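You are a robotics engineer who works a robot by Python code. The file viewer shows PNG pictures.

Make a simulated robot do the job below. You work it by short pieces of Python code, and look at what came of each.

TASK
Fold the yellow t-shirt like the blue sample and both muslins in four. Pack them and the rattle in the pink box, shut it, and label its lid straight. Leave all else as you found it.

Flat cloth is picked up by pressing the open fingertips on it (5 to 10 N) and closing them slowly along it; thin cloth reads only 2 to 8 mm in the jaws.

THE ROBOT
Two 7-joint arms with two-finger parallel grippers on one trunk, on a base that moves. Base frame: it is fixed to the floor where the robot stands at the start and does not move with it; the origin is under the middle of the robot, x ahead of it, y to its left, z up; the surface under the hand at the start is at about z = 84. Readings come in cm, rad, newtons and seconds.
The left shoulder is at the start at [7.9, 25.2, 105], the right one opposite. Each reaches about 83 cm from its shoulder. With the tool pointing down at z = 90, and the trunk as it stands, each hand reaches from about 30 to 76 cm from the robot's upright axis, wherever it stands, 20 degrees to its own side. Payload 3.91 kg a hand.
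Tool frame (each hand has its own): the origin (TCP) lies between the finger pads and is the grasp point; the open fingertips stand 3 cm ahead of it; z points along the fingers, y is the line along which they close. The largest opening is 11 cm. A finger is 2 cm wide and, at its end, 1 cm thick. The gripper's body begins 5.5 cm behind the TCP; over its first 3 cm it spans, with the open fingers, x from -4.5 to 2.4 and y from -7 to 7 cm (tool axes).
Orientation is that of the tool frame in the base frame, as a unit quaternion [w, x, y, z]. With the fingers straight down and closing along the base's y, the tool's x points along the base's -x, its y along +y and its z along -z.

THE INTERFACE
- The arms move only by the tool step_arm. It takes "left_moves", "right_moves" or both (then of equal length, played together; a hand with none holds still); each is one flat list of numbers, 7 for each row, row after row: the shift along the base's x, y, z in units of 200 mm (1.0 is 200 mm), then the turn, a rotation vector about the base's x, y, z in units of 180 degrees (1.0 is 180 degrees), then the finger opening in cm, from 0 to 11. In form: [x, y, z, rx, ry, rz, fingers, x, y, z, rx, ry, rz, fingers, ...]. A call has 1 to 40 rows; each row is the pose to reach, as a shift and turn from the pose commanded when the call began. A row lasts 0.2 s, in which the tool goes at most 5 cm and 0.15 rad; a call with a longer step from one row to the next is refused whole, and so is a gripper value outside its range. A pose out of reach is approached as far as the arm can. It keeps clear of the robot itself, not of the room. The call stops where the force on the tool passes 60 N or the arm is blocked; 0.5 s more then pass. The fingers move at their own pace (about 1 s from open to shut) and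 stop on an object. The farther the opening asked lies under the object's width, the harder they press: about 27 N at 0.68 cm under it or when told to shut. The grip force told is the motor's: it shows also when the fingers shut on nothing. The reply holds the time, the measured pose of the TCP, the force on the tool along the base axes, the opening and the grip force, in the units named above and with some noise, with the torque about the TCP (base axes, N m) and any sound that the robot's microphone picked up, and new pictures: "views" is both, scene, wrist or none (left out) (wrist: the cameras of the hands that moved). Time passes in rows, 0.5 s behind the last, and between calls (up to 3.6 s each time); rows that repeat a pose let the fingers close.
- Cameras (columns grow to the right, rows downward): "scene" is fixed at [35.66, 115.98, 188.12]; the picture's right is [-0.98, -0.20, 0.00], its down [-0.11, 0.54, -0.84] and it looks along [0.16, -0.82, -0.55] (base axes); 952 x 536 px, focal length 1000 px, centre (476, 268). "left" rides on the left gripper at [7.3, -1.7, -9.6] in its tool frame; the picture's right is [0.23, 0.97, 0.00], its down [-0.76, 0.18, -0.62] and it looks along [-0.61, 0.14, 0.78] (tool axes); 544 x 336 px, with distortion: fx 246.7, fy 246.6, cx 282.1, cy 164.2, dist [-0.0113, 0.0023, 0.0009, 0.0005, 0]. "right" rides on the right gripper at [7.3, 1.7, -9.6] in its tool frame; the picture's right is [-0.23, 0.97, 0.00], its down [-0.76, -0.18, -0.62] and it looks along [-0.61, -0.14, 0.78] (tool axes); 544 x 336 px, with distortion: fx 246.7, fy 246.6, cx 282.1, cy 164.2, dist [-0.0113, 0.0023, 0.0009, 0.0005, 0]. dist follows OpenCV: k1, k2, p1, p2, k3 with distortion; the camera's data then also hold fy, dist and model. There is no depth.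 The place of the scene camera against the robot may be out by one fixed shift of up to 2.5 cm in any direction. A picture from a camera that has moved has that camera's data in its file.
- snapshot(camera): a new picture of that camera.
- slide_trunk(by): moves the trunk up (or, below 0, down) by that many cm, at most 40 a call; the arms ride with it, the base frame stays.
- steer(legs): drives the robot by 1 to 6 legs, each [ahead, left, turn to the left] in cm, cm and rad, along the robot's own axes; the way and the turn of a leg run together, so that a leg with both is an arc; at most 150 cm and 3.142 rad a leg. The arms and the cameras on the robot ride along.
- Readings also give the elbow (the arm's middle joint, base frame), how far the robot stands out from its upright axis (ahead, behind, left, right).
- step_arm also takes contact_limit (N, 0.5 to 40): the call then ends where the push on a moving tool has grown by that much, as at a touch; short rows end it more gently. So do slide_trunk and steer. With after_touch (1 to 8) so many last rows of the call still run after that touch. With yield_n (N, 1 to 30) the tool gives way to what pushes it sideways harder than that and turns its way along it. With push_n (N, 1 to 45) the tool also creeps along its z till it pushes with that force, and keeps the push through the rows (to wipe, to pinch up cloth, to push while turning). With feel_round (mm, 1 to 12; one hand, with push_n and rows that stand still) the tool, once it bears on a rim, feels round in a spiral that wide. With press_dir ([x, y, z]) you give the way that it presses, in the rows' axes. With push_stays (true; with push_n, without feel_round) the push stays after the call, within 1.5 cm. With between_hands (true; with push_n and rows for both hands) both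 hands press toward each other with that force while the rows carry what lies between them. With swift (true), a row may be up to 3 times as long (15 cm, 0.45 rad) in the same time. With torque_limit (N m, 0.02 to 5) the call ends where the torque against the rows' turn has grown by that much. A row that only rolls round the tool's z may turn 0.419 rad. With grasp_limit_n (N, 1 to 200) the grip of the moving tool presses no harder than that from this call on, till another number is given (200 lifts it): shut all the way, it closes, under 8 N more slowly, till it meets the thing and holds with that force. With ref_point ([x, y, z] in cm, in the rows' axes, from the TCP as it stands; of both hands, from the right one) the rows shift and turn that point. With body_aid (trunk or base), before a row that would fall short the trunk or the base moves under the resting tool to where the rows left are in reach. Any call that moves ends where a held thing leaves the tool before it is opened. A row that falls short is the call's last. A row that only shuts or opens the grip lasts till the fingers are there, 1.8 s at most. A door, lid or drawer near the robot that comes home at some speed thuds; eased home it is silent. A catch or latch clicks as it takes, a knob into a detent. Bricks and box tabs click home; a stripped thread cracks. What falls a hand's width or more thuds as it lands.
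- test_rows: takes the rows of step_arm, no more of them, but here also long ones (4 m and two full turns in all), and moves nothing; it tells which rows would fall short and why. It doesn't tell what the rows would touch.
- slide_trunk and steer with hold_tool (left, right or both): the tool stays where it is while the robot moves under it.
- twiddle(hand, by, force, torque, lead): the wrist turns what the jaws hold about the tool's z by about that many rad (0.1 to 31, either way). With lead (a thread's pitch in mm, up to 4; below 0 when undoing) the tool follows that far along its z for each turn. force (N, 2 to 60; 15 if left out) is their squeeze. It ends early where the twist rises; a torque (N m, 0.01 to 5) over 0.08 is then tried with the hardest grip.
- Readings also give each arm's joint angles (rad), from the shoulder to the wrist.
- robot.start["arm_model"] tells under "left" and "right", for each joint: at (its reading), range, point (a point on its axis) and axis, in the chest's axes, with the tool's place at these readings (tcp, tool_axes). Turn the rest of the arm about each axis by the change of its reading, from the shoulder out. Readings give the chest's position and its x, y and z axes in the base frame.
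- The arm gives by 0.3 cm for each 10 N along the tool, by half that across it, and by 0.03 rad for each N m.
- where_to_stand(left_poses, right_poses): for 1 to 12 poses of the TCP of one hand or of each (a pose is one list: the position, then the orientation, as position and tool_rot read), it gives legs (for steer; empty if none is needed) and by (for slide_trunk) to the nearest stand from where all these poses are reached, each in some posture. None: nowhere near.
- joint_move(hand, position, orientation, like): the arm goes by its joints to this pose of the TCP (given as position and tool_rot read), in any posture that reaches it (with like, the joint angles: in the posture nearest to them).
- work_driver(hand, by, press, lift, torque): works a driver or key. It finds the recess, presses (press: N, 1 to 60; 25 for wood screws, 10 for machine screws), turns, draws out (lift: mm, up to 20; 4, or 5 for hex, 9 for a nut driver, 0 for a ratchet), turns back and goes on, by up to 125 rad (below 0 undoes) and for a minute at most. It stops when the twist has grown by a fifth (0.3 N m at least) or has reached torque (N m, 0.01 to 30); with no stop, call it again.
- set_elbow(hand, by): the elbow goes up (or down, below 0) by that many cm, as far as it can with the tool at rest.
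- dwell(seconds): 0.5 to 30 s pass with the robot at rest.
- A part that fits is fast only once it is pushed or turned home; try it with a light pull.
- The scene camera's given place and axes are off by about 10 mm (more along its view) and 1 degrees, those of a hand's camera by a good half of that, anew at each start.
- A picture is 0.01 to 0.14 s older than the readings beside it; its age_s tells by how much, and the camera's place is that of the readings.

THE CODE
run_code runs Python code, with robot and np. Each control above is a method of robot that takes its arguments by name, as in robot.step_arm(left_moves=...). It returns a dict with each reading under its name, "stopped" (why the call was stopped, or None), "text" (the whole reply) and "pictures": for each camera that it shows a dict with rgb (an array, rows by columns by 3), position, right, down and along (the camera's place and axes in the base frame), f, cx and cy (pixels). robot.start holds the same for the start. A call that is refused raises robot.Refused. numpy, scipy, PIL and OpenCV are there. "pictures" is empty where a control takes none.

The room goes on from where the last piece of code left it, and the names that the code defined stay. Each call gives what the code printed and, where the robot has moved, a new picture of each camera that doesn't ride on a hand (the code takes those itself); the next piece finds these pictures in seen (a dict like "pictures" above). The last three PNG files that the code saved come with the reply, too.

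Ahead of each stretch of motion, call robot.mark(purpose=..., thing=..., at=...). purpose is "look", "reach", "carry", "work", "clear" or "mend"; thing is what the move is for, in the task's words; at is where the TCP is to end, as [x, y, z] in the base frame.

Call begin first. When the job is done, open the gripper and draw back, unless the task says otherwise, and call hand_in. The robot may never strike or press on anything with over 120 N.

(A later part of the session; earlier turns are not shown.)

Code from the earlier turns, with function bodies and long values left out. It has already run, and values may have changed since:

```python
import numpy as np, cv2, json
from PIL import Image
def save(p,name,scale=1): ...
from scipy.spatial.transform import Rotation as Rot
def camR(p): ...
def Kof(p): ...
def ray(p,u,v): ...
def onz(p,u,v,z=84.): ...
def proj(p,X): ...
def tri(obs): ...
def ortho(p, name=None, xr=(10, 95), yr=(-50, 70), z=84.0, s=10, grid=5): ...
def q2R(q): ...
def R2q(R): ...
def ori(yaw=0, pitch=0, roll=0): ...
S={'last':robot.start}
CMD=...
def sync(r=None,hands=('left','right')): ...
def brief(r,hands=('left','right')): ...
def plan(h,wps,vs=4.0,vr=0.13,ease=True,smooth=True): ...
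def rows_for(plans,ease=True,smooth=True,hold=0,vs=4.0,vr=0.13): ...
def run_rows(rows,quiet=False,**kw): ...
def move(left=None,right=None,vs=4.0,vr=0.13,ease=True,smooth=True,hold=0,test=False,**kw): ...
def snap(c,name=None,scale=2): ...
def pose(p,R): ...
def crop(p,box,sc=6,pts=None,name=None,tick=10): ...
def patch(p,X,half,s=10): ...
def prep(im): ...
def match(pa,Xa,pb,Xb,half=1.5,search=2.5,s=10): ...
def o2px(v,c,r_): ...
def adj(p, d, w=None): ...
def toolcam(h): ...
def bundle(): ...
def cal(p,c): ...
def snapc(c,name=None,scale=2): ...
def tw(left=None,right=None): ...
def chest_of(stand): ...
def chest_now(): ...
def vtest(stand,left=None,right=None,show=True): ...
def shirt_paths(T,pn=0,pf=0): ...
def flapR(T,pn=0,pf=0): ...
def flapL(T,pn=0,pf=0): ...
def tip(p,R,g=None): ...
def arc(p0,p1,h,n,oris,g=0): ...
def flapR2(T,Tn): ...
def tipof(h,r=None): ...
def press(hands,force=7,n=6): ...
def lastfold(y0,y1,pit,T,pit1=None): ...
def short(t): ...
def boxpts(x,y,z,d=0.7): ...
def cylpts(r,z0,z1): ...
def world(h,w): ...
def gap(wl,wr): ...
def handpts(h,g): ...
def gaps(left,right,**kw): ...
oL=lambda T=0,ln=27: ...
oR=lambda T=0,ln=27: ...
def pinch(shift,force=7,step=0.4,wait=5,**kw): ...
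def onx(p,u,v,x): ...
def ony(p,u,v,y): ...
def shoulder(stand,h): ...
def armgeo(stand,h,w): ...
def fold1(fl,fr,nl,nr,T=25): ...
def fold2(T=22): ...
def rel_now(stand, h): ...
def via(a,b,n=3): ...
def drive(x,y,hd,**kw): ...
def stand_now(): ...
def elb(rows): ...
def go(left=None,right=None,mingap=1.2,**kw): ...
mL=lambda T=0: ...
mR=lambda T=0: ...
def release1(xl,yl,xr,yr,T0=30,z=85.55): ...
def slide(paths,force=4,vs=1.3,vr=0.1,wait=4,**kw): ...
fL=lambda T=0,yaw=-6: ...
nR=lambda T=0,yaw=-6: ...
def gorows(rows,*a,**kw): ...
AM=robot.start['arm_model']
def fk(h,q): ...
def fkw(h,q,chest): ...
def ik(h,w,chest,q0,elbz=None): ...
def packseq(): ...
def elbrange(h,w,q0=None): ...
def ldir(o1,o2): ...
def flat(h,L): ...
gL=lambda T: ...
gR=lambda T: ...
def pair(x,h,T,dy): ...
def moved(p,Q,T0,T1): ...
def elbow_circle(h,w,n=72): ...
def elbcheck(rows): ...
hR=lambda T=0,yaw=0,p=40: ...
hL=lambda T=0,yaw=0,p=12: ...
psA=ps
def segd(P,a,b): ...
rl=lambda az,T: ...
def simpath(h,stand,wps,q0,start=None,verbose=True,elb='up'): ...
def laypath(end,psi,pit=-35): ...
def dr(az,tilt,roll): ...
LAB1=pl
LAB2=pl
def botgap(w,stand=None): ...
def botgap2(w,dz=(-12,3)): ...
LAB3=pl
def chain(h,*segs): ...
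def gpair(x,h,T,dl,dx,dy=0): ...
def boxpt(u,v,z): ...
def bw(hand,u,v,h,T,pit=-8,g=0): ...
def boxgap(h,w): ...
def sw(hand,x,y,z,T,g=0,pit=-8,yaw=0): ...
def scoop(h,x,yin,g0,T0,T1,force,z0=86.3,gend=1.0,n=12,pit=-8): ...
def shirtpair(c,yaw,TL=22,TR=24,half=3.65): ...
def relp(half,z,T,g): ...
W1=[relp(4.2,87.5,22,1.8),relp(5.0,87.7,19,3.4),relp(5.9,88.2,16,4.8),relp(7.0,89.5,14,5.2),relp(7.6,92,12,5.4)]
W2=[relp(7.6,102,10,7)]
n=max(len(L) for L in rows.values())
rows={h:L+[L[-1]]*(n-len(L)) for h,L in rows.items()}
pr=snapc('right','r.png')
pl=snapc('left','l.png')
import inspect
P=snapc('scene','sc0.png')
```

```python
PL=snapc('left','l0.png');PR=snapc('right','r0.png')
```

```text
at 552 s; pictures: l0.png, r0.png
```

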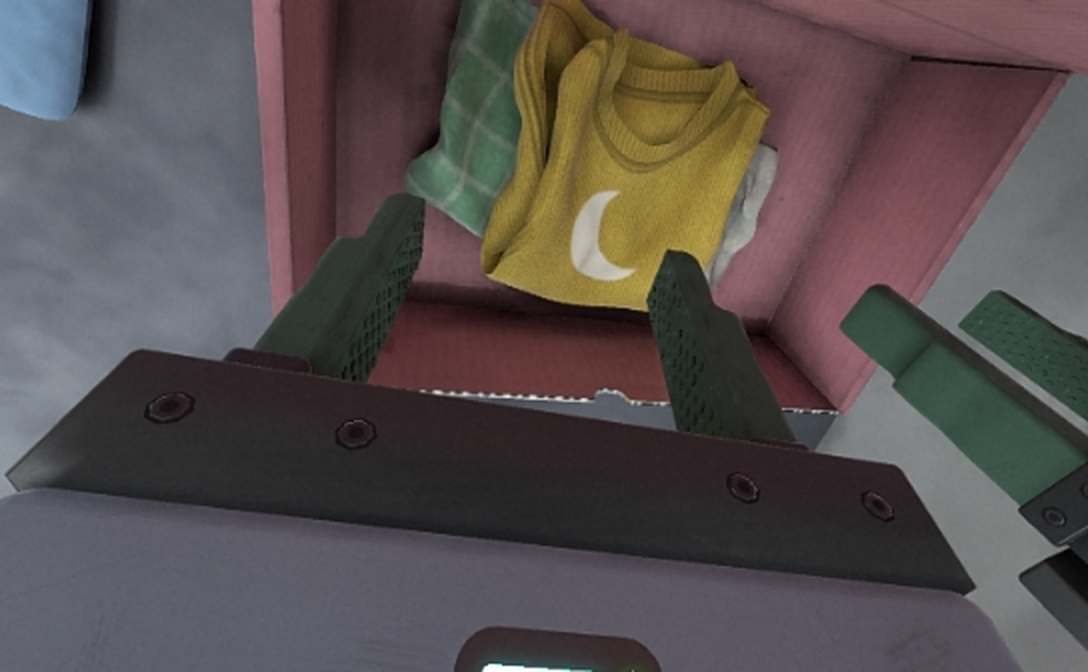

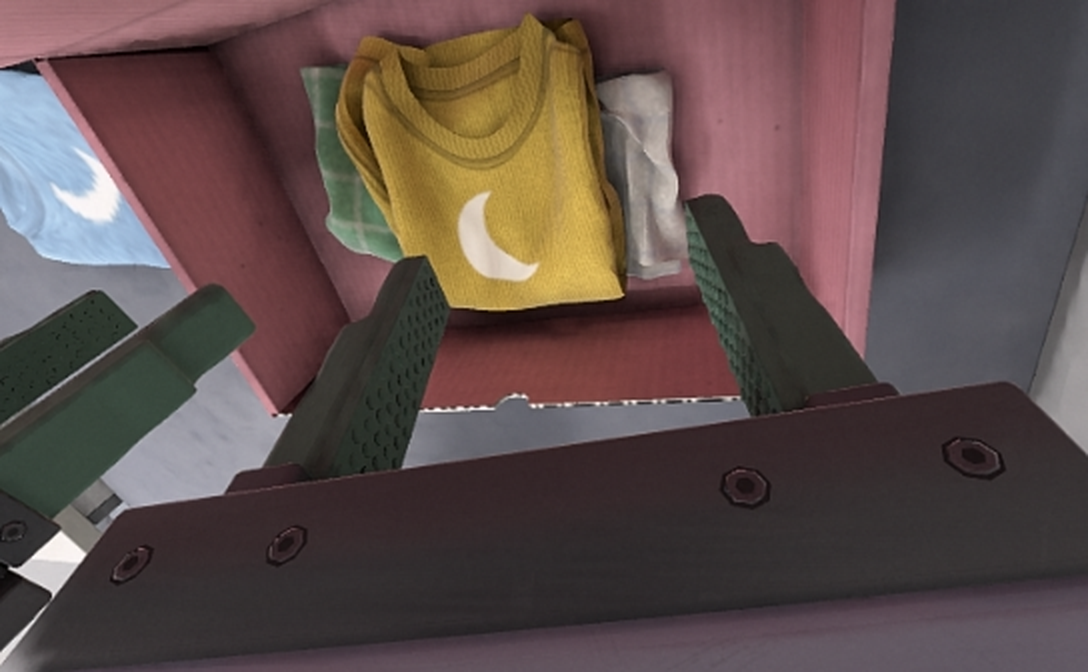

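```python
a=ortho(PL,None,(50,80),(-15,12),z=86,s=24,grid=2)
b=ortho(PR,None,(50,80),(-15,12),z=86,s=24,grid=2)
Image.fromarray(np.hstack([a,b])).save('a.png')
ortho(P,'b.png',(25,45),(8,24),z=86.2,s=40,grid=2)
crop(P,(585,488,700,536),10,name='c.png');
```

```text
at 552 s; pictures: a.png, b.png, c.png
```

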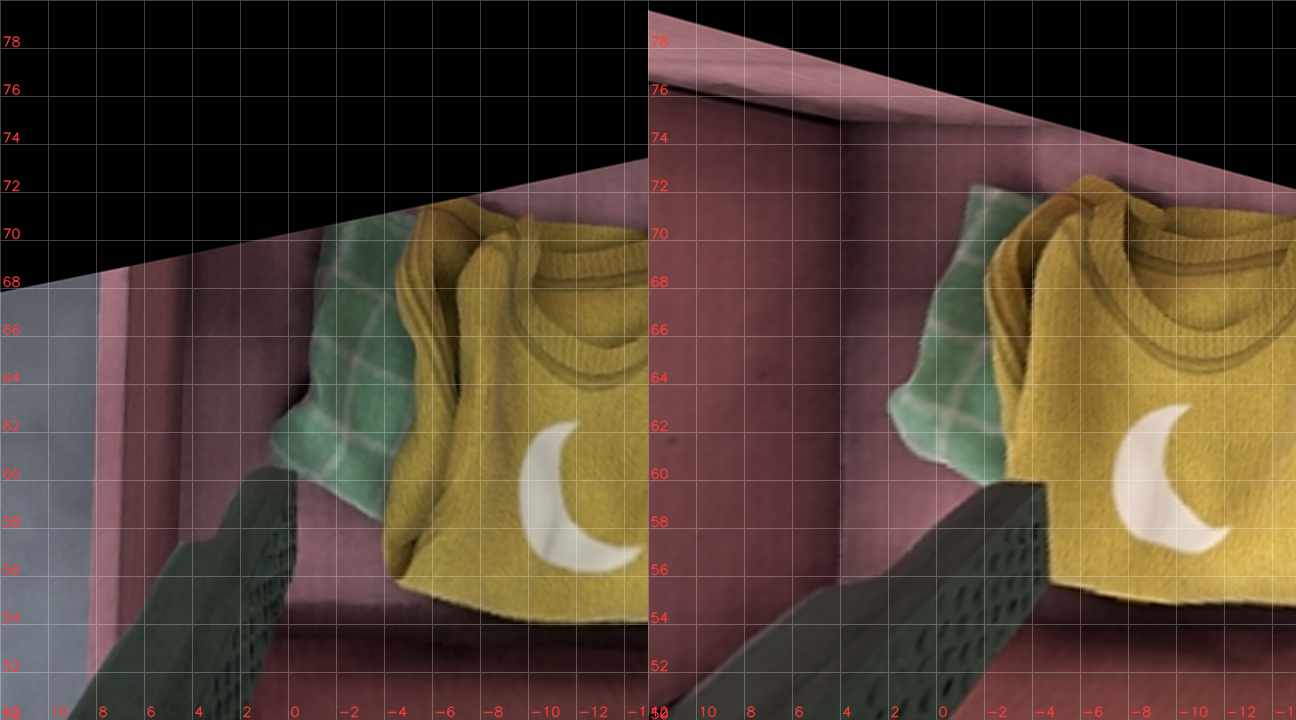

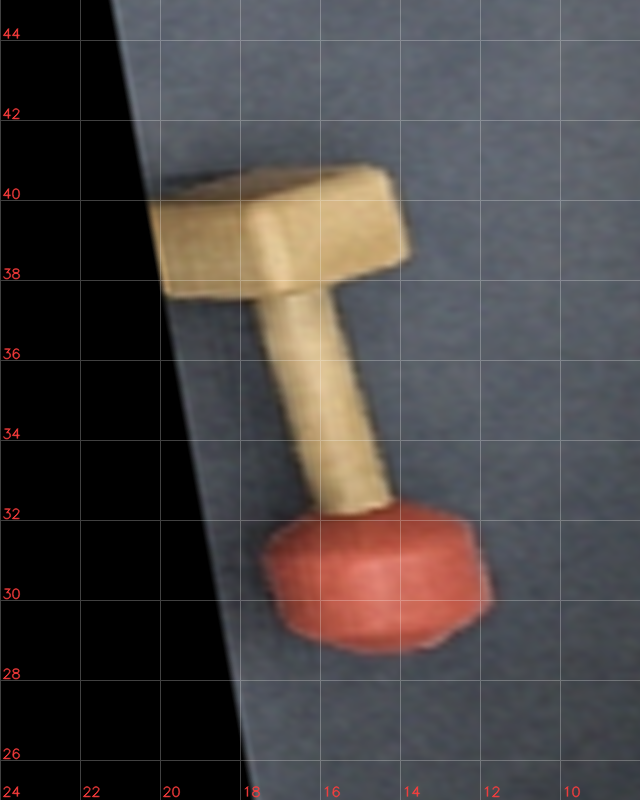

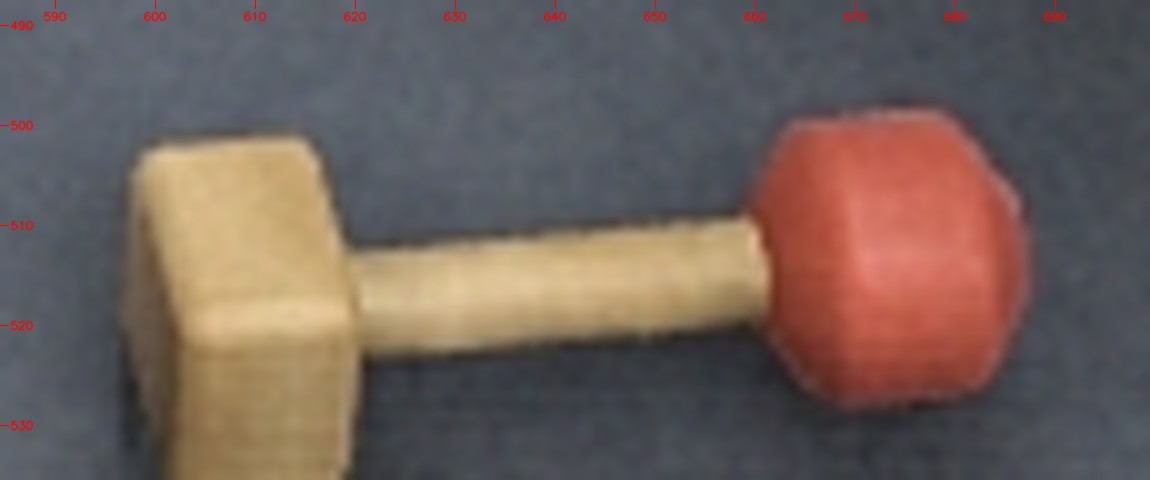

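```python
BOX=dict(c=np.array([63.9,-11.75,0.]),yaw=-1.8,uh=11.2,zh=94.2,hw=16.7,L=22.0)
def b2w(Pb): return Rot.from_euler('z',BOX['yaw'],degrees=True).apply(Pb)+BOX['c']
def w2b(Pw): return Rot.from_euler('z',-BOX['yaw'],degrees=True).apply(np.array(Pw,float)-BOX['c'])
def lidaxes(th):
    t=np.radians(th);return np.array([-np.cos(t),0,np.sin(t)]),np.array([-np.sin(t),0,-np.cos(t)])
def lidpt(th,s,v,n=0):
    es,en=lidaxes(th);return b2w(np.array([BOX['uh'],v,BOX['zh']])+s*es+n*en)
def wingpt(th,ph,side,w,s,off=0):
    p=np.radians(ph);return lidpt(th,s,side*(BOX['hw']+w*np.cos(p)+off*np.sin(p)),w*np.sin(p)-off*np.cos(p))
def flappt(th,ps,v,l,off=0):
    p=np.radians(ps);return lidpt(th,BOX['L']+l*np.cos(p)+off*np.sin(p),v,l*np.sin(p)-off*np.cos(p))
WING=[(0,0.3),(9.3,9.5),(9.2,18),(0,21.2)];FLAP=[(16.3,0),(13.5,7.8),(-13.5,7.8),(-16.3,0)]
def boxlines(th,pl,pr,ps):
    L=[[lidpt(th,s,v) for s,v in((0,BOX['hw']),(BOX['L'],BOX['hw']),(BOX['L'],-BOX['hw']),(0,-BOX['hw']),(0,BOX['hw']))],
       [wingpt(th,pl,1,*q) for q in WING],[wingpt(th,pr,-1,*q) for q in WING],[flappt(th,ps,*q) for q in FLAP],
       [b2w([u,v,94.2]) for u,v in((11.4,18),(-11.3,18),(-11.3,-18),(11.4,-18))]]
    return L
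def overlay(p,L,name=None,box=None,sc=2):
    H,W=p['rgb'].shape[:2];box=box or (0,0,W,H);im=crop(p,box,sc,tick=20)
    for l in L:
        l=np.array(l);D=np.vstack([np.linspace(l[i],l[i+1],12) for i in range(len(l)-1)])
        ok=(D-p['position'])@np.array(p['along'])>1.5
        uv=(proj(p,D)-np.array(box[:2])+.5)*sc
        for i in range(len(D)-1):
            if ok[i] and ok[i+1] and np.abs(uv[i:i+2]).max()<5000: cv2.line(im,tuple(int(x) for x in uv[i]),tuple(int(x) for x in uv[i+1]),(0,255,255),1,cv2.LINE_AA)
    if name: Image.fromarray(im).save(name)
    return im
overlay(P,boxlines(90,0,0,0),'a.png',(320,90,580,480),3)
crop(P,(330,240,400,410),6,name='b.png')
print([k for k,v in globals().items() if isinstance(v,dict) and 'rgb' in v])
```

```text
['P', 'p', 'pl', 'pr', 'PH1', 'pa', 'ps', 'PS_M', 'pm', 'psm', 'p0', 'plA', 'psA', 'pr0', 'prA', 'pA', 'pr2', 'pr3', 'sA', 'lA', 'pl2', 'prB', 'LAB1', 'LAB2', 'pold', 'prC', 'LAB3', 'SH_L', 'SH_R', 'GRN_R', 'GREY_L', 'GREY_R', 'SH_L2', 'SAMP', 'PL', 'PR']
at 552 s; pictures: a.png, b.png
```

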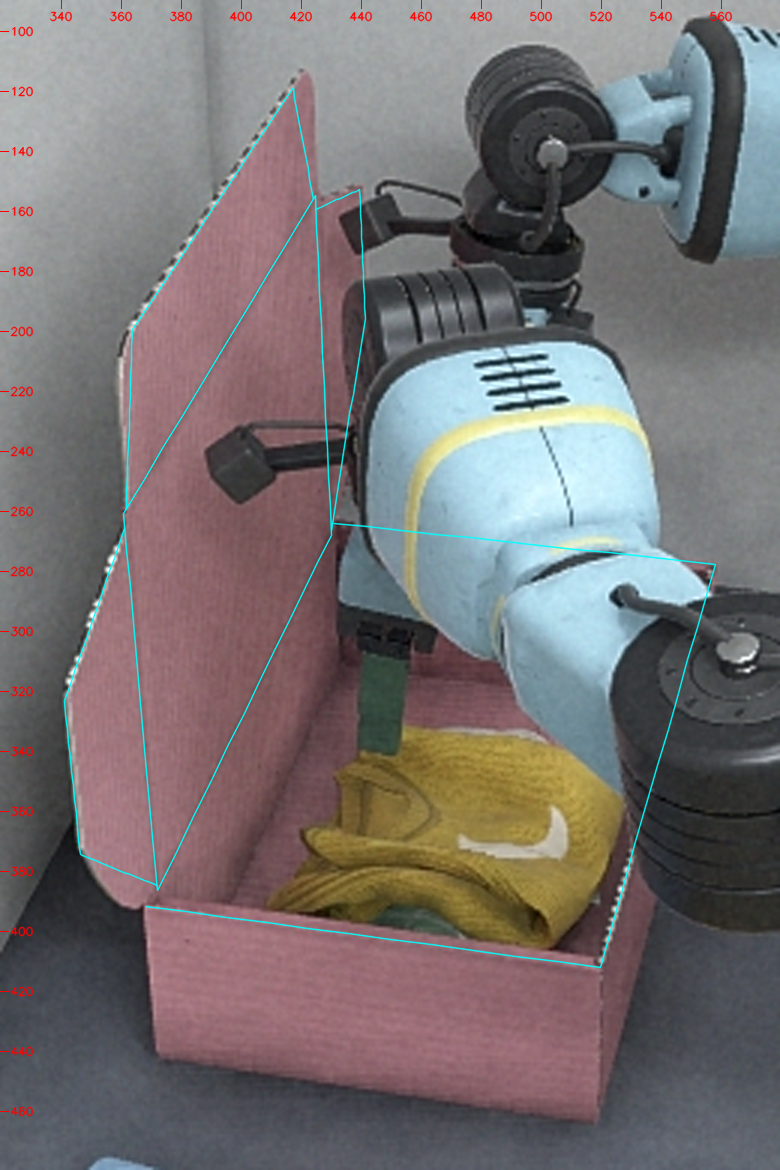

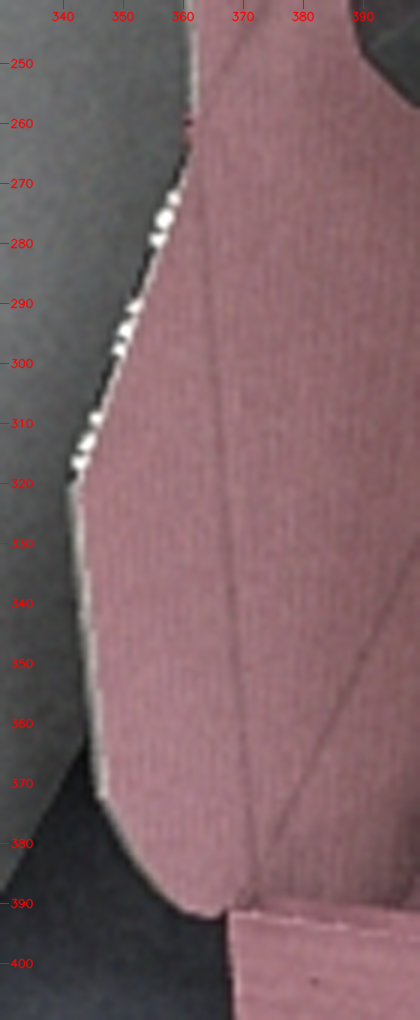

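```python
def lidview(p,th=90,name=None,vr=(-29,29),sr=(-2,32),s=20,n=0):
    vs=vr[1]-(np.arange(int((vr[1]-vr[0])*s))+.5)/s;ss=sr[1]-(np.arange(int((sr[1]-sr[0])*s))+.5)/s
    Sg,Vg=np.meshgrid(ss,vs,indexing='ij');es,en=lidaxes(th)
    X=b2w(np.array([BOX['uh'],0,BOX['zh']])+Sg.reshape(-1,1)*es+Vg.reshape(-1,1)*np.array([0,1,0])+n*en)
    uv=proj(p,X).reshape(*Sg.shape,2).astype(np.float32)
    im=cv2.remap(np.ascontiguousarray(p['rgb']),uv[...,0],uv[...,1],cv2.INTER_CUBIC);ov=im.copy()
    for v in range(int(np.ceil(vr[0]/2))*2,int(vr[1])+1,2):
        c=int((vr[1]-v)*s);cv2.line(ov,(c,0),(c,im.shape[0]),(255,255,255),1)
    for q in range(int(np.ceil(sr[0]/2))*2,int(sr[1])+1,2):
        c=int((sr[1]-q)*s);cv2.line(ov,(0,c),(im.shape[1],c),(255,255,255),1)
    im=cv2.addWeighted(im,.8,ov,.2,0)
    for v in range(int(np.ceil(vr[0]/2))*2,int(vr[1])+1,2): cv2.putText(im,str(v),(int((vr[1]-v)*s)+2,im.shape[0]-4),0,.4,(255,255,0),1,cv2.LINE_AA)
    for q in range(int(np.ceil(sr[0]/2))*2,int(sr[1])+1,2): cv2.putText(im,str(q),(2,int((sr[1]-q)*s)-2),0,.4,(255,255,0),1,cv2.LINE_AA)
    if name: Image.fromarray(im).save(name)
    return im
lidview(P,90,'a.png',s=24)
lidview(psA,90,'b.png',s=24);
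```

```text
at 552 s; pictures: a.png, b.png
```

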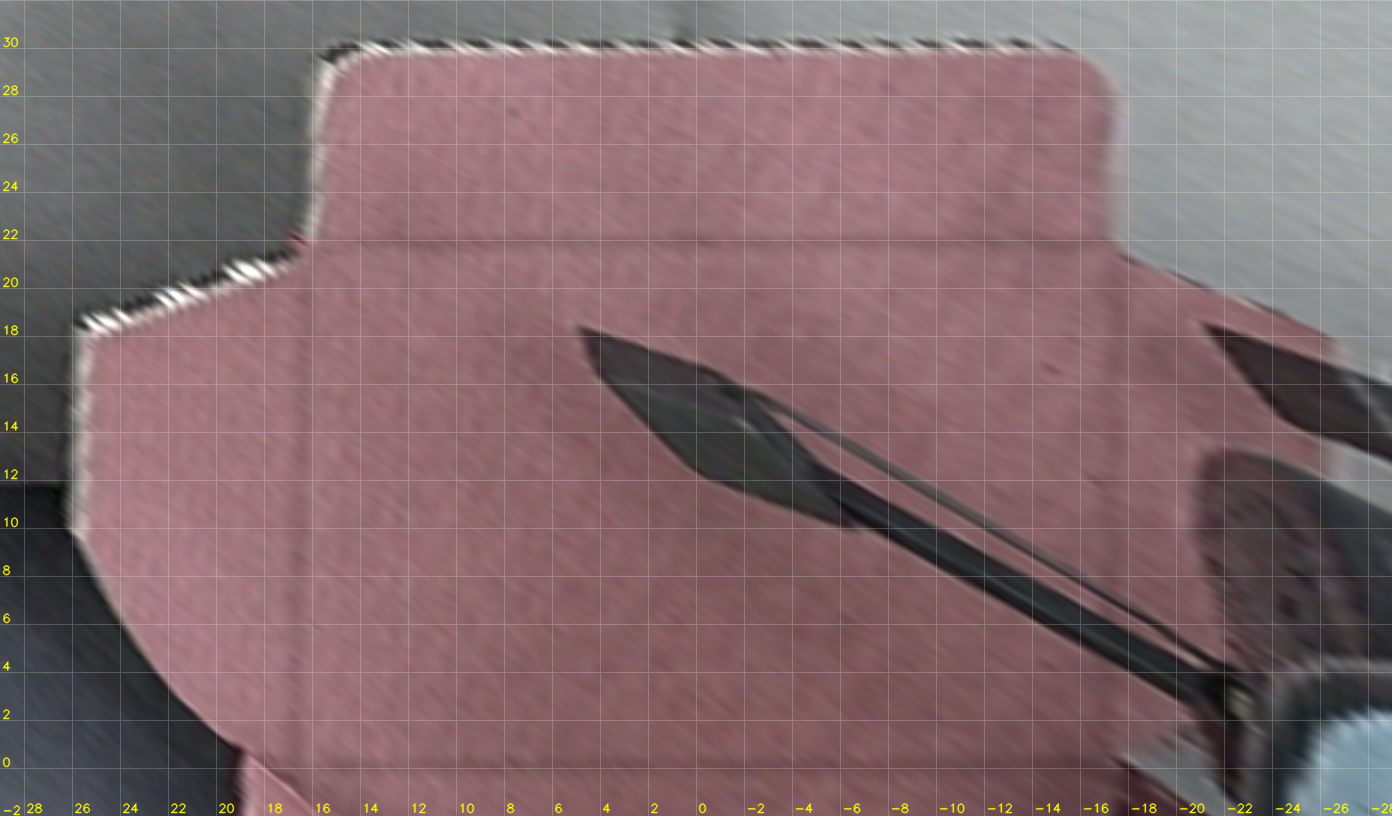

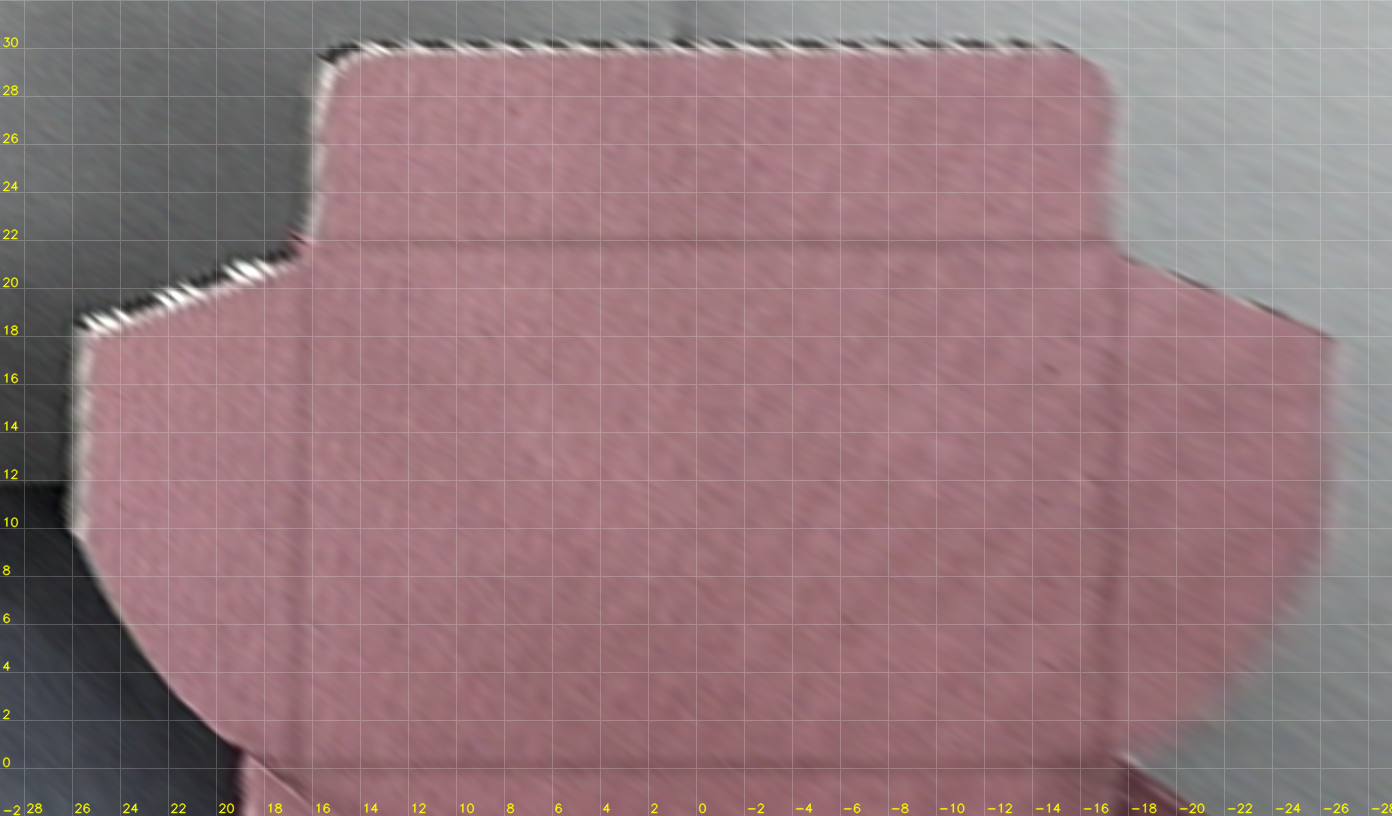

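```python
from matplotlib.path import Path as _MP
```

```text
Traceback (most recent call last):
  File "code240", line 1, in <module>
    from matplotlib.path import Path as _MP
ModuleNotFoundError: No module named 'matplotlib'
at 552 s; pictures: none, as the robot has not moved
```

```python
WING=[(0,0.2),(2.5,0.8),(5,2.9),(7.3,6),(9.2,9.8),(9.2,18),(0,21.3)]
FLAP=[(16.4,0),(16.2,6),(15.6,7.3),(14.2,7.9),(-14.2,7.9),(-15.6,7.3),(-16.2,6),(-16.4,0)]
def inpoly(poly,Q,m=0):
    p=np.array(poly,float);c=p.mean(0);ok=np.ones(len(Q),bool)
    for i in range(len(p)):
        e=p[(i+1)%len(p)]-p[i];n=np.array([e[1],-e[0]])/np.linalg.norm(e)
        if n@(c-p[i])>0:n=-n
        ok&=(Q-p[i])@n<=m
    return ok
def tolid(Pw,th):
    es,en=lidaxes(th);B=w2b(Pw)-[BOX['uh'],0,BOX['zh']];return B@es,B[:,1],B@en
def fingerpts(w,sg):
    g=w[2];a=sorted((sg*g/2,sg*(g/2+1)));b=sorted((sg*g/2,sg*(g/2+1.6)))
    return w[1].apply(np.vstack([boxpts((-1,1),a,(0.8,3),.25),boxpts((-1.1,1.1),b,(-5.5,0.8),.3)]))+w[0]
def wingpose(h,th,aw,an,as_,beta,g,tilt,az=0):
    # A tip centre at (w,n,s) in lid axes; beta>0: B behind; az>0 fingers outward
    sd=1 if h=='left' else -1
    R=dr(BOX['yaw']+sd*az,tilt,sd*beta);A=lidpt(th,as_,sd*(BOX['hw']+aw),an)
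    return (A+R.apply([0,sd*(g/2+.5),-3]),R,g)
def wingstate(h,w,th):
    sd=1 if h=='left' else -1
    out=[]
    s,v,n=tolid(fingerpts(w,sd),th);ww=sd*v-BOX['hw'];r=np.hypot(ww,n);an=np.degrees(np.arctan2(n,ww));k=inpoly(WING,np.c_[r,s])
    if k.any(): i=np.argmax(np.where(k,an,-999));t='B phi>=%.0f at r%.1f s%.1f (n=%d)'%(an[i]+np.degrees(.15/r[i]),r[i],s[i],k.sum())
    else: t='B free'
    s,v,n=tolid(fingerpts(w,-sd),th);ww=sd*v-BOX['hw'];r=np.hypot(ww,n);an=np.degrees(np.arctan2(n,ww))%360;k=inpoly(WING,np.c_[r,s])
    t+=' | A nmin %.1f'%n.min()+(' phi<=%.0f'%an[k].min() if k.any() else '')
    Q=world(h,w);loc=handpts(h,w[2]);Q=Q[loc[:,2]<-5.4];s,v,n=tolid(Q,th);k=(np.abs(v)<17)&(s<30.3)
    t+=' | body-lid %.1f'%(n[k].min() if k.any() else 99)+' ymax %.1f'%(sd*(sd*world(h,w)[:,1]).max())
    return t
def wingpath(h,tilt=38,az=0):
    return [wingpose(h,90,-0.8,1.8,13.0,42,9,tilt,az),wingpose(h,90,-1.0,1.8,13.5,20,8.5,tilt,az),wingpose(h,90,-1.2,1.8,14.5,0,8,tilt,az),wingpose(h,90,-1.3,1.8,15.5,-22,7.5,tilt,az),
            wingpose(h,90,-2.0,1.8,16.5,-42,7,tilt,az),wingpose(h,90,-4.5,1.8,16.5,-45,6.5,tilt,az),wingpose(h,90,-7.5,1.8,16.5,-42,6.5,tilt,az)]
for h in('left','right'):
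    for w in wingpath(h): print(h,np.round(w[0],1),wingstate(h,w,90))
print([round(gap(a,b),1) for a,b in zip(wingpath('left'),wingpath('right'))])
for st in [stand_now(),(5,14,-5,124.6),(5,16,-8,124.6),(5,17,-3,124.6)]:
    print(st)
    for h in('left','right'): print('  ',h,[tuple(np.round(armgeo(st,h,w))) for w in wingpath(h)])
```

```text
left [ 74.7   7.5 111.6] B phi>=-6 at r7.0 s18.6 (n=238) | A nmin 1.0 phi<=84 | body-lid 2.2 ymax 14.5
left [ 73.4   8.1 111.1] B phi>=21 at r8.3 s18.1 (n=383) | A nmin 0.9 phi<=91 | body-lid 3.5 ymax 14.3
left [ 72.1   8.  111.1] B phi>=38 at r9.1 s17.4 (n=385) | A nmin 1.0 phi<=96 | body-lid 5.1 ymax 13.8
left [ 70.8   7.4 111.1] B phi>=52 at r9.1 s15.7 (n=353) | A nmin 0.9 phi<=96 | body-lid 4.9 ymax 13.6
left [ 69.9   5.7 111.4] B phi>=73 at r9.1 s15.8 (n=379) | A nmin 1.0 phi<=104 | body-lid 4.8 ymax 11.7
left [ 69.8   2.9 111.4] B phi>=94 at r7.7 s14.7 (n=494) | A nmin 1.0 phi<=133 | body-lid 4.7 ymax 8.8
left [6.980e+01 1.000e-01 1.115e+02] B phi>=117 at r6.8 s13.2 (n=498) | A nmin 1.0 phi<=151 | body-lid 4.7 ymax 6.0
right [ 73.5 -31.7 111.6] B phi>=-6 at r7.0 s18.6 (n=238) | A nmin 1.0 phi<=84 | body-lid 2.2 ymax -37.9
right [ 72.1 -32.2 111.1] B phi>=21 at r8.3 s18.1 (n=383) | A nmin 0.9 phi<=91 | body-lid 3.5 ymax -38.1
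right [ 70.8 -32.  111.1] B phi>=38 at r9.1 s17.4 (n=385) | A nmin 1.0 phi<=96 | body-lid 5.1 ymax -37.6
right [ 69.6 -31.3 111.1] B phi>=52 at r9.1 s15.7 (n=353) | A nmin 0.9 phi<=96 | body-lid 4.9 ymax -37.2
right [ 68.8 -29.6 111.4] B phi>=73 at r9.1 s15.8 (n=379) | A nmin 1.0 phi<=104 | body-lid 4.8 ymax -35.1
right [ 68.9 -26.8 111.4] B phi>=94 at r7.7 s14.7 (n=494) | A nmin 1.0 phi<=133 | body-lid 4.7 ymax -32.2
right [ 69.1 -23.9 111.5] B phi>=117 at r6.8 s13.2 (n=498) | A nmin 1.0 phi<=151 | body-lid 4.7 ymax -29.4
[np.float64(27.8), np.float64(28.3), np.float64(28.8), np.float64(24.5), np.float64(16.6), np.float64(10.5), np.float64(5.2)]
(5.19, 11.04, np.float64(-12.948846169956605), 124.61)
   left [(np.float64(55.0), np.float64(6.0)), (np.float64(54.0), np.float64(5.0)), (np.float64(53.0), np.float64(5.0)), (np.float64(52.0), np.float64(4.0)), (np.float64(52.0), np.float64(4.0)), (np.float64(54.0), np.float64(4.0)), (np.float64(55.0), np.float64(4.0))]
   right [(np.float64(61.0), np.float64(-33.0)), (np.float64(60.0), np.float64(-35.0)), (np.float64(58.0), np.float64(-36.0)), (np.float64(57.0), np.float64(-37.0)), (np.float64(56.0), np.float64(-38.0)), (np.float64(55.0), np.float64(-37.0)), (np.float64(55.0), np.float64(-36.0))]
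(5, 14, -5, 124.6)
   left [(np.float64(60.0), np.float64(13.0)), (np.float64(59.0), np.float64(12.0)), (np.float64(58.0), np.float64(11.0)), (np.float64(57.0), np.float64(10.0)), (np.float64(57.0), np.float64(10.0)), (np.float64(59.0), np.float64(10.0)), (np.float64(61.0), np.float64(10.0))]
   right [(np.float64(58.0), np.float64(-34.0)), (np.float64(57.0), np.float64(-36.0)), (np.float64(56.0), np.float64(-37.0)), (np.float64(55.0), np.float64(-37.0)), (np.float64(53.0), np.float64(-38.0)), (np.float64(53.0), np.float64(-37.0)), (np.float64(52.0), np.float64(-36.0))]
(5, 16, -8, 124.6)
   left [(np.float64(60.0), np.float64(14.0)), (np.float64(59.0), np.float64(13.0)), (np.float64(58.0), np.float64(12.0)), (np.float64(57.0), np.float64(11.0)), (np.float64(57.0), np.float64(11.0)), (np.float64(59.0), np.float64(11.0)), (np.float64(61.0), np.float64(12.0))]
   right [(np.float64(60.0), np.float64(-31.0)), (np.float64(59.0), np.float64(-33.0)), (np.float64(58.0), np.float64(-34.0)), (np.float64(57.0), np.float64(-35.0)), (np.float64(55.0), np.float64(-35.0)), (np.float64(54.0), np.float64(-35.0)), (np.float64(54.0), np.float64(-34.0))]
(5, 17, -3, 124.6)
   left [(np.float64(63.0), np.float64(18.0)), (np.float64(61.0), np.float64(16.0)), (np.float64(60.0), np.float64(15.0)), (np.float64(60.0), np.float64(14.0)), (np.float64(60.0), np.float64(14.0)), (np.float64(62.0), np.float64(15.0)), (np.float64(63.0), np.float64(16.0))]
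   right [(np.float64(59.0), np.float64(-32.0)), (np.float64(58.0), np.float64(-34.0)), (np.float64(56.0), np.float64(-35.0)), (np.float64(55.0), np.float64(-35.0)), (np.float64(54.0), np.float64(-36.0)), (np.float64(53.0), np.float64(-35.0)), (np.float64(52.0), np.float64(-34.0))]
at 552 s; pictures: none, as the robot has not moved
```

```python
def back(w,d): return (w[0]-d*w[1].apply([0,0,1]),w[1],w[2])
def wingpath(h):
    if h=='right':
        T=[(-0.3,1.8,13.0,48,9,38,10),(-0.8,1.8,13.0,28,8.5,33,10),(-1.1,1.8,13.5,8,8,28,10),(-1.3,1.8,14.5,-14,7.5,24,10),(-2.0,1.8,15.0,-35,7,22,10),(-4.5,1.8,15.0,-38,6.5,22,10),(-7.5,1.8,15.0,-36,6.5,22,10)]
    else:
        T=[(-0.5,1.8,13.0,32,9,36,-10),(-0.9,1.8,13.0,10,8.5,33,-10),(-1.1,1.8,13.5,-11,8,30,-10),(-1.3,1.8,14.5,-33,7.5,28,-10),(-2.0,1.8,15.0,-54,7,27,-10),(-4.5,1.8,15.0,-57,6.5,27,-10),(-7.5,1.8,15.0,-55,6.5,27,-10)]
    return [wingpose(h,90,*t) for t in T]
st=stand_now()
for h in('left','right'):
    W=wingpath(h);W=[back(W[0],7)]+W
    for w in W: print(h,np.round(w[0],1),wingstate(h,w,90),np.round(armgeo(st,h,w),1))
    mid=[(np.array([62,-20,112.]) if h=='right' else np.array([60,5,112.]),ori(y,0,0),7) for y in ((-130,-70,-10) if h=='right' else (130,70,10))]
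    simpath(h,st,mid+W,S['last'][h+'_joint angles'])
    print(vtest(st,**{h:mid+W},show=False))
print([round(gap(a,b),1) for a,b in zip(wingpath('left'),wingpath('right'))])
print(AM['right']['range'])
```

```text
left [ 71.    9.1 116.8] B free | A nmin 5.0 phi<=79 | body-lid 7.3 ymax 17.0 [51.6  5.2]
left [ 75.    8.2 111.2] B phi>=-5 at r7.9 s18.4 (n=334) | A nmin 0.9 phi<=76 | body-lid 2.8 ymax 16.2 [55.  7.]
left [ 73.8   8.5 110.2] B phi>=19 at r8.9 s17.9 (n=435) | A nmin 0.9 phi<=84 | body-lid 4.3 ymax 16.0 [54.6  6.8]
left [ 72.5   8.3 109.9] B phi>=34 at r9.2 s16.1 (n=414) | A nmin 0.9 phi<=90 | body-lid 3.9 ymax 15.6 [54.3  6.4]
left [ 71.1   7.5 110.3] B phi>=51 at r9.1 s15.3 (n=367) | A nmin 0.8 phi<=89 | body-lid 3.3 ymax 14.7 [54.  6.]
left [ 70.1   5.8 110.4] B phi>=73 at r9.2 s15.2 (n=375) | A nmin 0.8 phi<=97 | body-lid 3.1 ymax 12.9 [54.3  5.5]
left [ 70.    3.  110.4] B phi>=96 at r6.9 s12.1 (n=513) | A nmin 0.9 phi<=129 | body-lid 3.0 ymax 10.1 [55.7  5.4]
left [7.000e+01 1.000e-01 1.105e+02] B phi>=118 at r7.6 s12.1 (n=517) | A nmin 0.8 phi<=149 | body-lid 3.0 ymax 7.2 [57.3  5.5]
  tip [ 60.   5. 109.] q [ 1.89  0.26 -1.39  1.3  -1.6   1.76  0.39] e 0.0 elb [ 48.  33. 125.] wr [ 60.   5. 131.]
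  tip [ 60.   5. 109.] q [ 1.89  0.26 -1.39  1.3  -1.59  1.75 -0.65] e 0.0 elb [ 48.  33. 125.] wr [ 60.   5. 131.]
  tip [ 60.   5. 109.] q [ 1.9   0.26 -1.4   1.3  -1.59  1.75 -1.7 ] e 0.0 elb [ 48.  33. 126.] wr [ 60.   5. 131.]
  tip [ 72.7   8.7 114.4] q [ 2.01  0.45 -1.54  1.46 -2.    1.36 -2.63] e 0.0 elb [ 48.  39. 129.] wr [ 60.  11. 132.]
  tip [ 76.8   7.9 108.8] q [ 1.92  0.38 -1.58  1.28 -2.05  1.23 -2.7 ] e 0.0 elb [ 48.  37. 126.] wr [ 64.  11. 127.]
  tip [ 75.4   8.2 107.6] q [ 1.88  0.39 -1.52  1.3  -2.05  1.29 -2.33] e 0.0 elb [ 48.  37. 125.] wr [ 64.  11. 126.]
  tip [ 74.    8.  107.3] q [ 1.85  0.39 -1.47  1.32 -2.04  1.35 -1.97] e 0.0 elb [ 48.  37. 124.] wr [ 63.  10. 126.]
  tip [ 72.5   7.3 107.6] q [ 1.83  0.37 -1.42  1.33 -2.04  1.42 -1.58] e 0.0 elb [ 48.  36. 123.] wr [ 62.   9. 127.]
  tip [ 71.4   5.5 107.7] q [ 1.81  0.32 -1.37  1.32 -2.07  1.47 -1.21] e 0.0 elb [ 48.  35. 123.] wr [ 62.   8. 127.]
  tip [ 71.4   2.7 107.8] q [ 1.81  0.24 -1.37  1.24 -2.08  1.47 -1.16] e 0.0 elb [ 48.  32. 123.] wr [ 62.   5. 127.]
  tip [ 71.3  -0.2 107.8] q [ 1.82  0.15 -1.38  1.13 -2.08  1.46 -1.2 ] e 0.0 elb [ 48.  29. 123.] wr [ 62.   2. 127.]
left hand would fall short: row 4, 5, 6, 7, 8, 9, 10, 11 (row 4: joint 5, 7 at its end (1 is at the shoulder); short by 0.2 cm and 0.07 rad
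right [ 68.9 -31.1 117.4] B free | A nmin 5.2 phi<=90 | body-lid 6.7 ymax -36.6 [ 56.5 -36.8]
right [ 73.2 -31.9 111.9] B phi>=-3 at r7.4 s18.6 (n=150) | A nmin 0.9 phi<=72 | body-lid 2.2 ymax -37.4 [ 60.2 -33.2]
right [ 72.2 -32.1 110.9] B phi>=22 at r8.1 s18.4 (n=381) | A nmin 0.9 phi<=90 | body-lid 2.4 ymax -38.0 [ 60.7 -32.8]
right [ 71.1 -31.8 110.6] B phi>=39 at r8.8 s17.9 (n=404) | A nmin 0.9 phi<=101 | body-lid 2.3 ymax -37.5 [ 61.  -32.4]
right [ 69.9 -31.  111. ] B phi>=55 at r9.1 s16.9 (n=358) | A nmin 0.8 phi<=104 | body-lid 2.7 ymax -36.6 [ 60.9 -32.3]
right [ 69.  -29.3 111.1] B phi>=76 at r9.2 s16.5 (n=357) | A nmin 0.8 phi<=110 | body-lid 2.4 ymax -34.4 [ 60.2 -32.4]
right [ 69.1 -26.5 111.1] B phi>=96 at r9.1 s17.3 (n=464) | A nmin 0.8 phi<=139 | body-lid 2.2 ymax -31.4 [ 59.8 -31.6]
right [ 69.3 -23.6 111.2] B phi>=116 at r7.9 s13.2 (n=443) | A nmin 0.8 phi<=153 | body-lid 2.2 ymax -28.6 [ 59.5 -30.5]
  tip [ 62. -20. 109.] q [ 1.86  0.33 -1.29  0.99 -1.73  1.8  -0.46] e 0.0 elb [ 33. -29. 125.] wr [ 62. -20. 131.]
  tip [ 62. -20. 109.] q [ 1.87  0.33 -1.32  0.99 -1.7   1.78 -1.5 ] e 0.0 elb [ 33. -30. 125.] wr [ 62. -20. 131.]
  tip [ 62. -20. 109.] q [ 1.89  0.33 -1.35  0.99 -1.68  1.77 -2.55] e 0.0 elb [ 33. -30. 125.] wr [ 62. -20. 131.]
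  tip [ 70.7 -31.4 115. ] q [ 2.45  0.48 -2.39  1.36 -1.57  0.69 -3.  ] e 3.6 elb [ 26. -34. 139.] wr [ 57. -29. 132.]
  tip [ 75.  -32.3 109.5] q [ 2.3   0.39 -2.43  1.19 -1.57  0.58 -3.  ] e 4.4 elb [ 30. -32. 135.] wr [ 62. -30. 127.]
  tip [ 73.8 -32.4 108.4] q [ 2.1   0.46 -2.    1.   -1.57  0.9  -3.  ] e 3.3 elb [ 30. -33. 130.] wr [ 62. -30. 127.]
  tip [ 72.4 -32.1 108. ] q [ 2.02  0.42 -1.82  0.83 -1.54  1.08 -2.86] e 0.1 elb [ 32. -32. 128.] wr [ 62. -30. 127.]
  tip [ 71.  -31.3 108.3] q [ 2.04  0.42 -1.82  0.84 -1.5   1.15 -2.48] e 0.0 elb [ 32. -32. 129.] wr [ 62. -29. 128.]
  tip [ 70.1 -29.5 108.3] q [ 2.05  0.42 -1.83  0.9  -1.49  1.19 -2.06] e 0.0 elb [ 31. -32. 129.] wr [ 62. -28. 129.]
  tip [ 70.2 -26.7 108.3] q [ 2.06  0.39 -1.84  0.94 -1.51  1.19 -1.94] e 0.0 elb [ 32. -31. 129.] wr [ 62. -25. 129.]
  tip [ 70.4 -23.8 108.4] q [ 2.07  0.35 -1.84  0.96 -1.52  1.19 -1.91] e 0.0 elb [ 32. -30. 130.] wr [ 62. -22. 129.]
right hand would fall short: row 7, 8, 9, 10, 11 (row 7: joint 5, 7 at its end (1 is at the shoulder); short by 0.3 cm and 0.052 rad
[np.float64(28.5), np.float64(28.6), np.float64(28.9), np.float64(24.1), np.float64(16.1), np.float64(10.0), np.float64(4.6)]
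[[-1.15192, 2.96706], [-0.40143, 2.56563], [-2.56563, 2.56563], [0.03491, 2.51327], [-2.86234, 2.86234], [-2.00713, 2.00713], [-3.00197, 3.00197]]
at 552 s; pictures: scene
```

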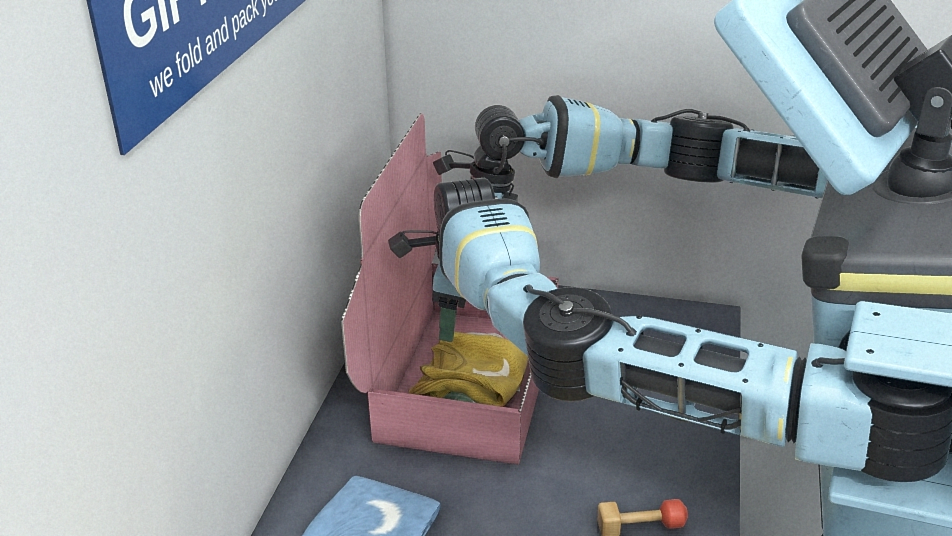

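```python
def wingpose(h,th,aw,an,as_,beta,g,tilt,az=0):
    sd=1 if h=='left' else -1
    R=dr(BOX['yaw']+sd*az,tilt,sd*beta+180);A=lidpt(th,as_,sd*(BOX['hw']+aw),an)
    return (A+R.apply([0,-sd*(g/2+.5),-3]),R,g)
def polydist(poly,Q):
    p=np.array(poly,float);d=np.full(len(Q),1e9)
    for i in range(len(p)):
        a=p[i];e=p[(i+1)%len(p)]-a;t=np.clip((Q-a)@e/(e@e),0,1);d=np.minimum(d,np.linalg.norm(Q-a-t[:,None]*e,axis=1))
    return np.where(inpoly(poly,Q),0,d)
LIDP=[(16.7,0),(16.7,22),(16.2,28),(15.6,29.3),(14.2,29.9),(-14.2,29.9),(-15.6,29.3),(-16.2,28),(-16.7,22),(-16.7,0)]
def wingstate(h,w,th):
    sd=1 if h=='left' else -1
    s,v,n=tolid(fingerpts(w,-sd),th);ww=sd*v-BOX['hw'];r=np.hypot(ww,n);an=np.degrees(np.arctan2(n,ww));k=inpoly(WING,np.c_[r,s])
    if k.any(): i=np.argmax(np.where(k,an,-999));t='B phi>=%.0f at r%.1f s%.1f (n=%d)'%(an[i]+np.degrees(.15/r[i]),r[i],s[i],k.sum())
    else: t='B free'
    s,v,n=tolid(fingerpts(w,sd),th);ww=sd*v-BOX['hw'];r=np.hypot(ww,n);an=np.degrees(np.arctan2(n,ww))%360;k=inpoly(WING,np.c_[r,s])
    t+=' | A nmin %.1f'%n.min()+(' phi<=%.0f'%an[k].min() if k.any() else '')
    Q=world(h,w);loc=handpts(h,w[2]);Q=Q[loc[:,2]<-5.4];s,v,n=tolid(Q,th)
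    t+=' | body-lid %.1f'%np.hypot(polydist(LIDP,np.c_[v,s]),n).min()+' ymax %.1f'%(sd*(sd*world(h,w)[:,1]).max())
    return t
for tilt in(38,45,52,58):
  for az,beta in((0,35),(0,45),(0,55),(10,50),(10,60)):
    for aw,g,as_ in((0,9,12),(1.5,7.5,13)):
        w=wingpose('right',90,aw,1.5,as_,beta,g,tilt,az);print(tilt,az,beta,aw,g,wingstate('right',w,90),np.round(armgeo(st,'right',w),1))
```

```text
38 0 35 0 9 B phi>=5 at r8.4 s18.2 (n=331) | A nmin 0.6 phi<=63 | body-lid 0.1 ymax -38.7 [ 60.9 -33.6]
38 0 35 1.5 7.5 B phi>=6 at r8.7 s17.9 (n=269) | A nmin 0.6 phi<=25 | body-lid 0.6 ymax -39.5 [ 60.9 -34.1]
38 0 45 0 9 B phi>=-6 at r7.5 s18.6 (n=326) | A nmin 0.7 phi<=59 | body-lid 0.1 ymax -37.8 [ 61.3 -32.8]
38 0 45 1.5 7.5 B phi>=-2 at r7.9 s18.4 (n=265) | A nmin 0.7 phi<=30 | body-lid 0.2 ymax -38.8 [ 61.2 -33.5]
38 0 55 0 9 B phi>=-18 at r6.7 s18.8 (n=265) | A nmin 0.7 phi<=56 | body-lid 0.0 ymax -36.7 [ 61.6 -32.1]
38 0 55 1.5 7.5 B phi>=-12 at r7.2 s18.6 (n=214) | A nmin 0.7 phi<=32 | body-lid 0.2 ymax -37.8 [ 61.4 -32.9]
38 10 50 0 9 B phi>=-3 at r7.4 s18.5 (n=279) | A nmin 0.6 phi<=61 | body-lid 0.0 ymax -37.5 [ 60.6 -32.8]
38 10 50 1.5 7.5 B phi>=-0 at r7.9 s18.3 (n=213) | A nmin 0.6 phi<=28 | body-lid 0.0 ymax -38.1 [ 60.5 -33.4]
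38 10 60 0 9 B phi>=-16 at r6.7 s18.7 (n=218) | A nmin 0.7 phi<=58 | body-lid 0.1 ymax -36.3 [ 61.  -31.9]
38 10 60 1.5 7.5 B phi>=-9 at r7.1 s18.7 (n=175) | A nmin 0.7 phi<=33 | body-lid 0.2 ymax -37.1 [ 60.8 -32.7]
45 0 35 0 9 B phi>=9 at r8.5 s18.0 (n=325) | A nmin 0.7 phi<=62 | body-lid 1.6 ymax -38.6 [ 58.8 -36.2]
45 0 35 1.5 7.5 B phi>=9 at r8.8 s18.0 (n=247) | A nmin 0.7 phi<=28 | body-lid 2.3 ymax -39.5 [ 58.7 -36.7]
45 0 45 0 9 B phi>=-1 at r7.5 s18.6 (n=264) | A nmin 0.7 phi<=59 | body-lid 0.8 ymax -37.8 [ 59.1 -35.7]
45 0 45 1.5 7.5 B phi>=1 at r7.9 s18.4 (n=204) | A nmin 0.7 phi<=33 | body-lid 1.7 ymax -38.8 [ 59.  -36.2]
45 0 55 0 9 B phi>=-14 at r6.6 s18.8 (n=181) | A nmin 0.8 phi<=56 | body-lid 0.9 ymax -36.7 [ 59.3 -35.1]
45 0 55 1.5 7.5 B phi>=-8 at r7.1 s18.7 (n=145) | A nmin 0.8 phi<=32 | body-lid 1.4 ymax -37.8 [ 59.2 -35.8]
45 10 50 0 9 B phi>=2 at r7.3 s18.6 (n=202) | A nmin 0.7 phi<=61 | body-lid 0.4 ymax -37.4 [ 58.3 -35.3]
45 10 50 1.5 7.5 B phi>=3 at r7.8 s18.4 (n=153) | A nmin 0.7 phi<=31 | body-lid 1.1 ymax -37.8 [ 58.2 -35.8]
45 10 60 0 9 B phi>=-11 at r6.4 s19.0 (n=135) | A nmin 0.7 phi<=58 | body-lid 0.4 ymax -36.1 [ 58.6 -34.7]
45 10 60 1.5 7.5 B phi>=-7 at r6.9 s18.7 (n=109) | A nmin 0.7 phi<=34 | body-lid 0.8 ymax -36.9 [ 58.5 -35.3]
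52 0 35 0 9 B phi>=13 at r8.6 s18.0 (n=313) | A nmin 0.8 phi<=62 | body-lid 3.5 ymax -38.6 [ 56.8 -38.1]
52 0 35 1.5 7.5 B phi>=13 at r8.9 s18.0 (n=221) | A nmin 0.8 phi<=32 | body-lid 4.2 ymax -39.5 [ 56.8 -38.5]
52 0 45 0 9 B phi>=3 at r7.5 s18.6 (n=205) | A nmin 0.8 phi<=58 | body-lid 2.9 ymax -37.8 [ 57.1 -37.6]
52 0 45 1.5 7.5 B phi>=4 at r7.9 s18.4 (n=152) | A nmin 0.8 phi<=34 | body-lid 3.5 ymax -38.7 [ 57.  -38.1]
52 0 55 0 9 B phi>=-11 at r6.4 s18.9 (n=110) | A nmin 0.9 phi<=55 | body-lid 3.1 ymax -36.7 [ 57.2 -37.2]
52 0 55 1.5 7.5 B phi>=-6 at r7.0 s18.7 (n=89) | A nmin 0.9 phi<=32 | body-lid 3.5 ymax -37.7 [ 57.1 -37.8]
52 10 50 0 9 B phi>=5 at r7.3 s18.5 (n=136) | A nmin 0.8 phi<=61 | body-lid 2.6 ymax -37.2 [ 56.2 -37.1]
52 10 50 1.5 7.5 B phi>=6 at r7.7 s18.5 (n=100) | A nmin 0.8 phi<=34 | body-lid 2.9 ymax -37.6 [ 56.1 -37.6]
52 10 60 0 9 B phi>=-9 at r6.3 s18.9 (n=73) | A nmin 0.8 phi<=58 | body-lid 2.5 ymax -35.9 [ 56.4 -36.6]
52 10 60 1.5 7.5 B phi>=-5 at r6.9 s18.7 (n=55) | A nmin 0.8 phi<=34 | body-lid 2.8 ymax -36.6 [ 56.3 -37.1]
58 0 35 0 9 B phi>=17 at r8.8 s18.0 (n=294) | A nmin 0.9 phi<=61 | body-lid 5.2 ymax -38.6 [ 55.4 -39.2]
58 0 35 1.5 7.5 B phi>=17 at r9.0 s17.9 (n=202) | A nmin 0.9 phi<=34 | body-lid 5.7 ymax -39.4 [ 55.4 -39.6]
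58 0 45 0 9 B phi>=7 at r7.5 s18.5 (n=156) | A nmin 0.9 phi<=58 | body-lid 4.7 ymax -37.7 [ 55.6 -38.9]
58 0 45 1.5 7.5 B phi>=7 at r8.0 s18.3 (n=117) | A nmin 0.9 phi<=33 | body-lid 5.2 ymax -38.7 [ 55.6 -39.3]
58 0 55 0 9 B phi>=-7 at r6.3 s19.0 (n=68) | A nmin 1.0 phi<=55 | body-lid 4.9 ymax -36.6 [ 55.7 -38.5]
58 0 55 1.5 7.5 B phi>=-3 at r6.9 s18.8 (n=52) | A nmin 1.0 phi<=31 | body-lid 5.2 ymax -37.7 [ 55.6 -39. ]
58 10 50 0 9 B phi>=8 at r7.1 s18.6 (n=90) | A nmin 0.9 phi<=60 | body-lid 4.4 ymax -37.0 [ 54.6 -38.2]
58 10 50 1.5 7.5 B phi>=9 at r7.7 s18.5 (n=65) | A nmin 0.9 phi<=36 | body-lid 4.6 ymax -37.4 [ 54.6 -38.7]
58 10 60 0 9 B phi>=-7 at r6.2 s19.0 (n=30) | A nmin 0.9 phi<=58 | body-lid 4.3 ymax -35.7 [ 54.8 -37.8]
58 10 60 1.5 7.5 B phi>=-3 at r6.8 s18.7 (n=20) | A nmin 0.9 phi<=34 | body-lid 4.5 ymax -36.4 [ 54.8 -38.3]
at 552 s; pictures: none, as the robot has not moved
```

```python
for n,p in(('a.png',LAB1),('b.png',LAB2),('c.png',LAB3)):
    save(p,n,2);print(np.round(p['position'],1),np.round(p['along'],2))
```

```text
[ 60.2  31.2 125.8] [ 0.02  0.65 -0.76]
[ 60.2  31.9 125.7] [ 0.    0.65 -0.76]
[ 55.   46.  110.9] [-0.03 -0.16 -0.99]
at 552 s; pictures: a.png, b.png, c.png
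```

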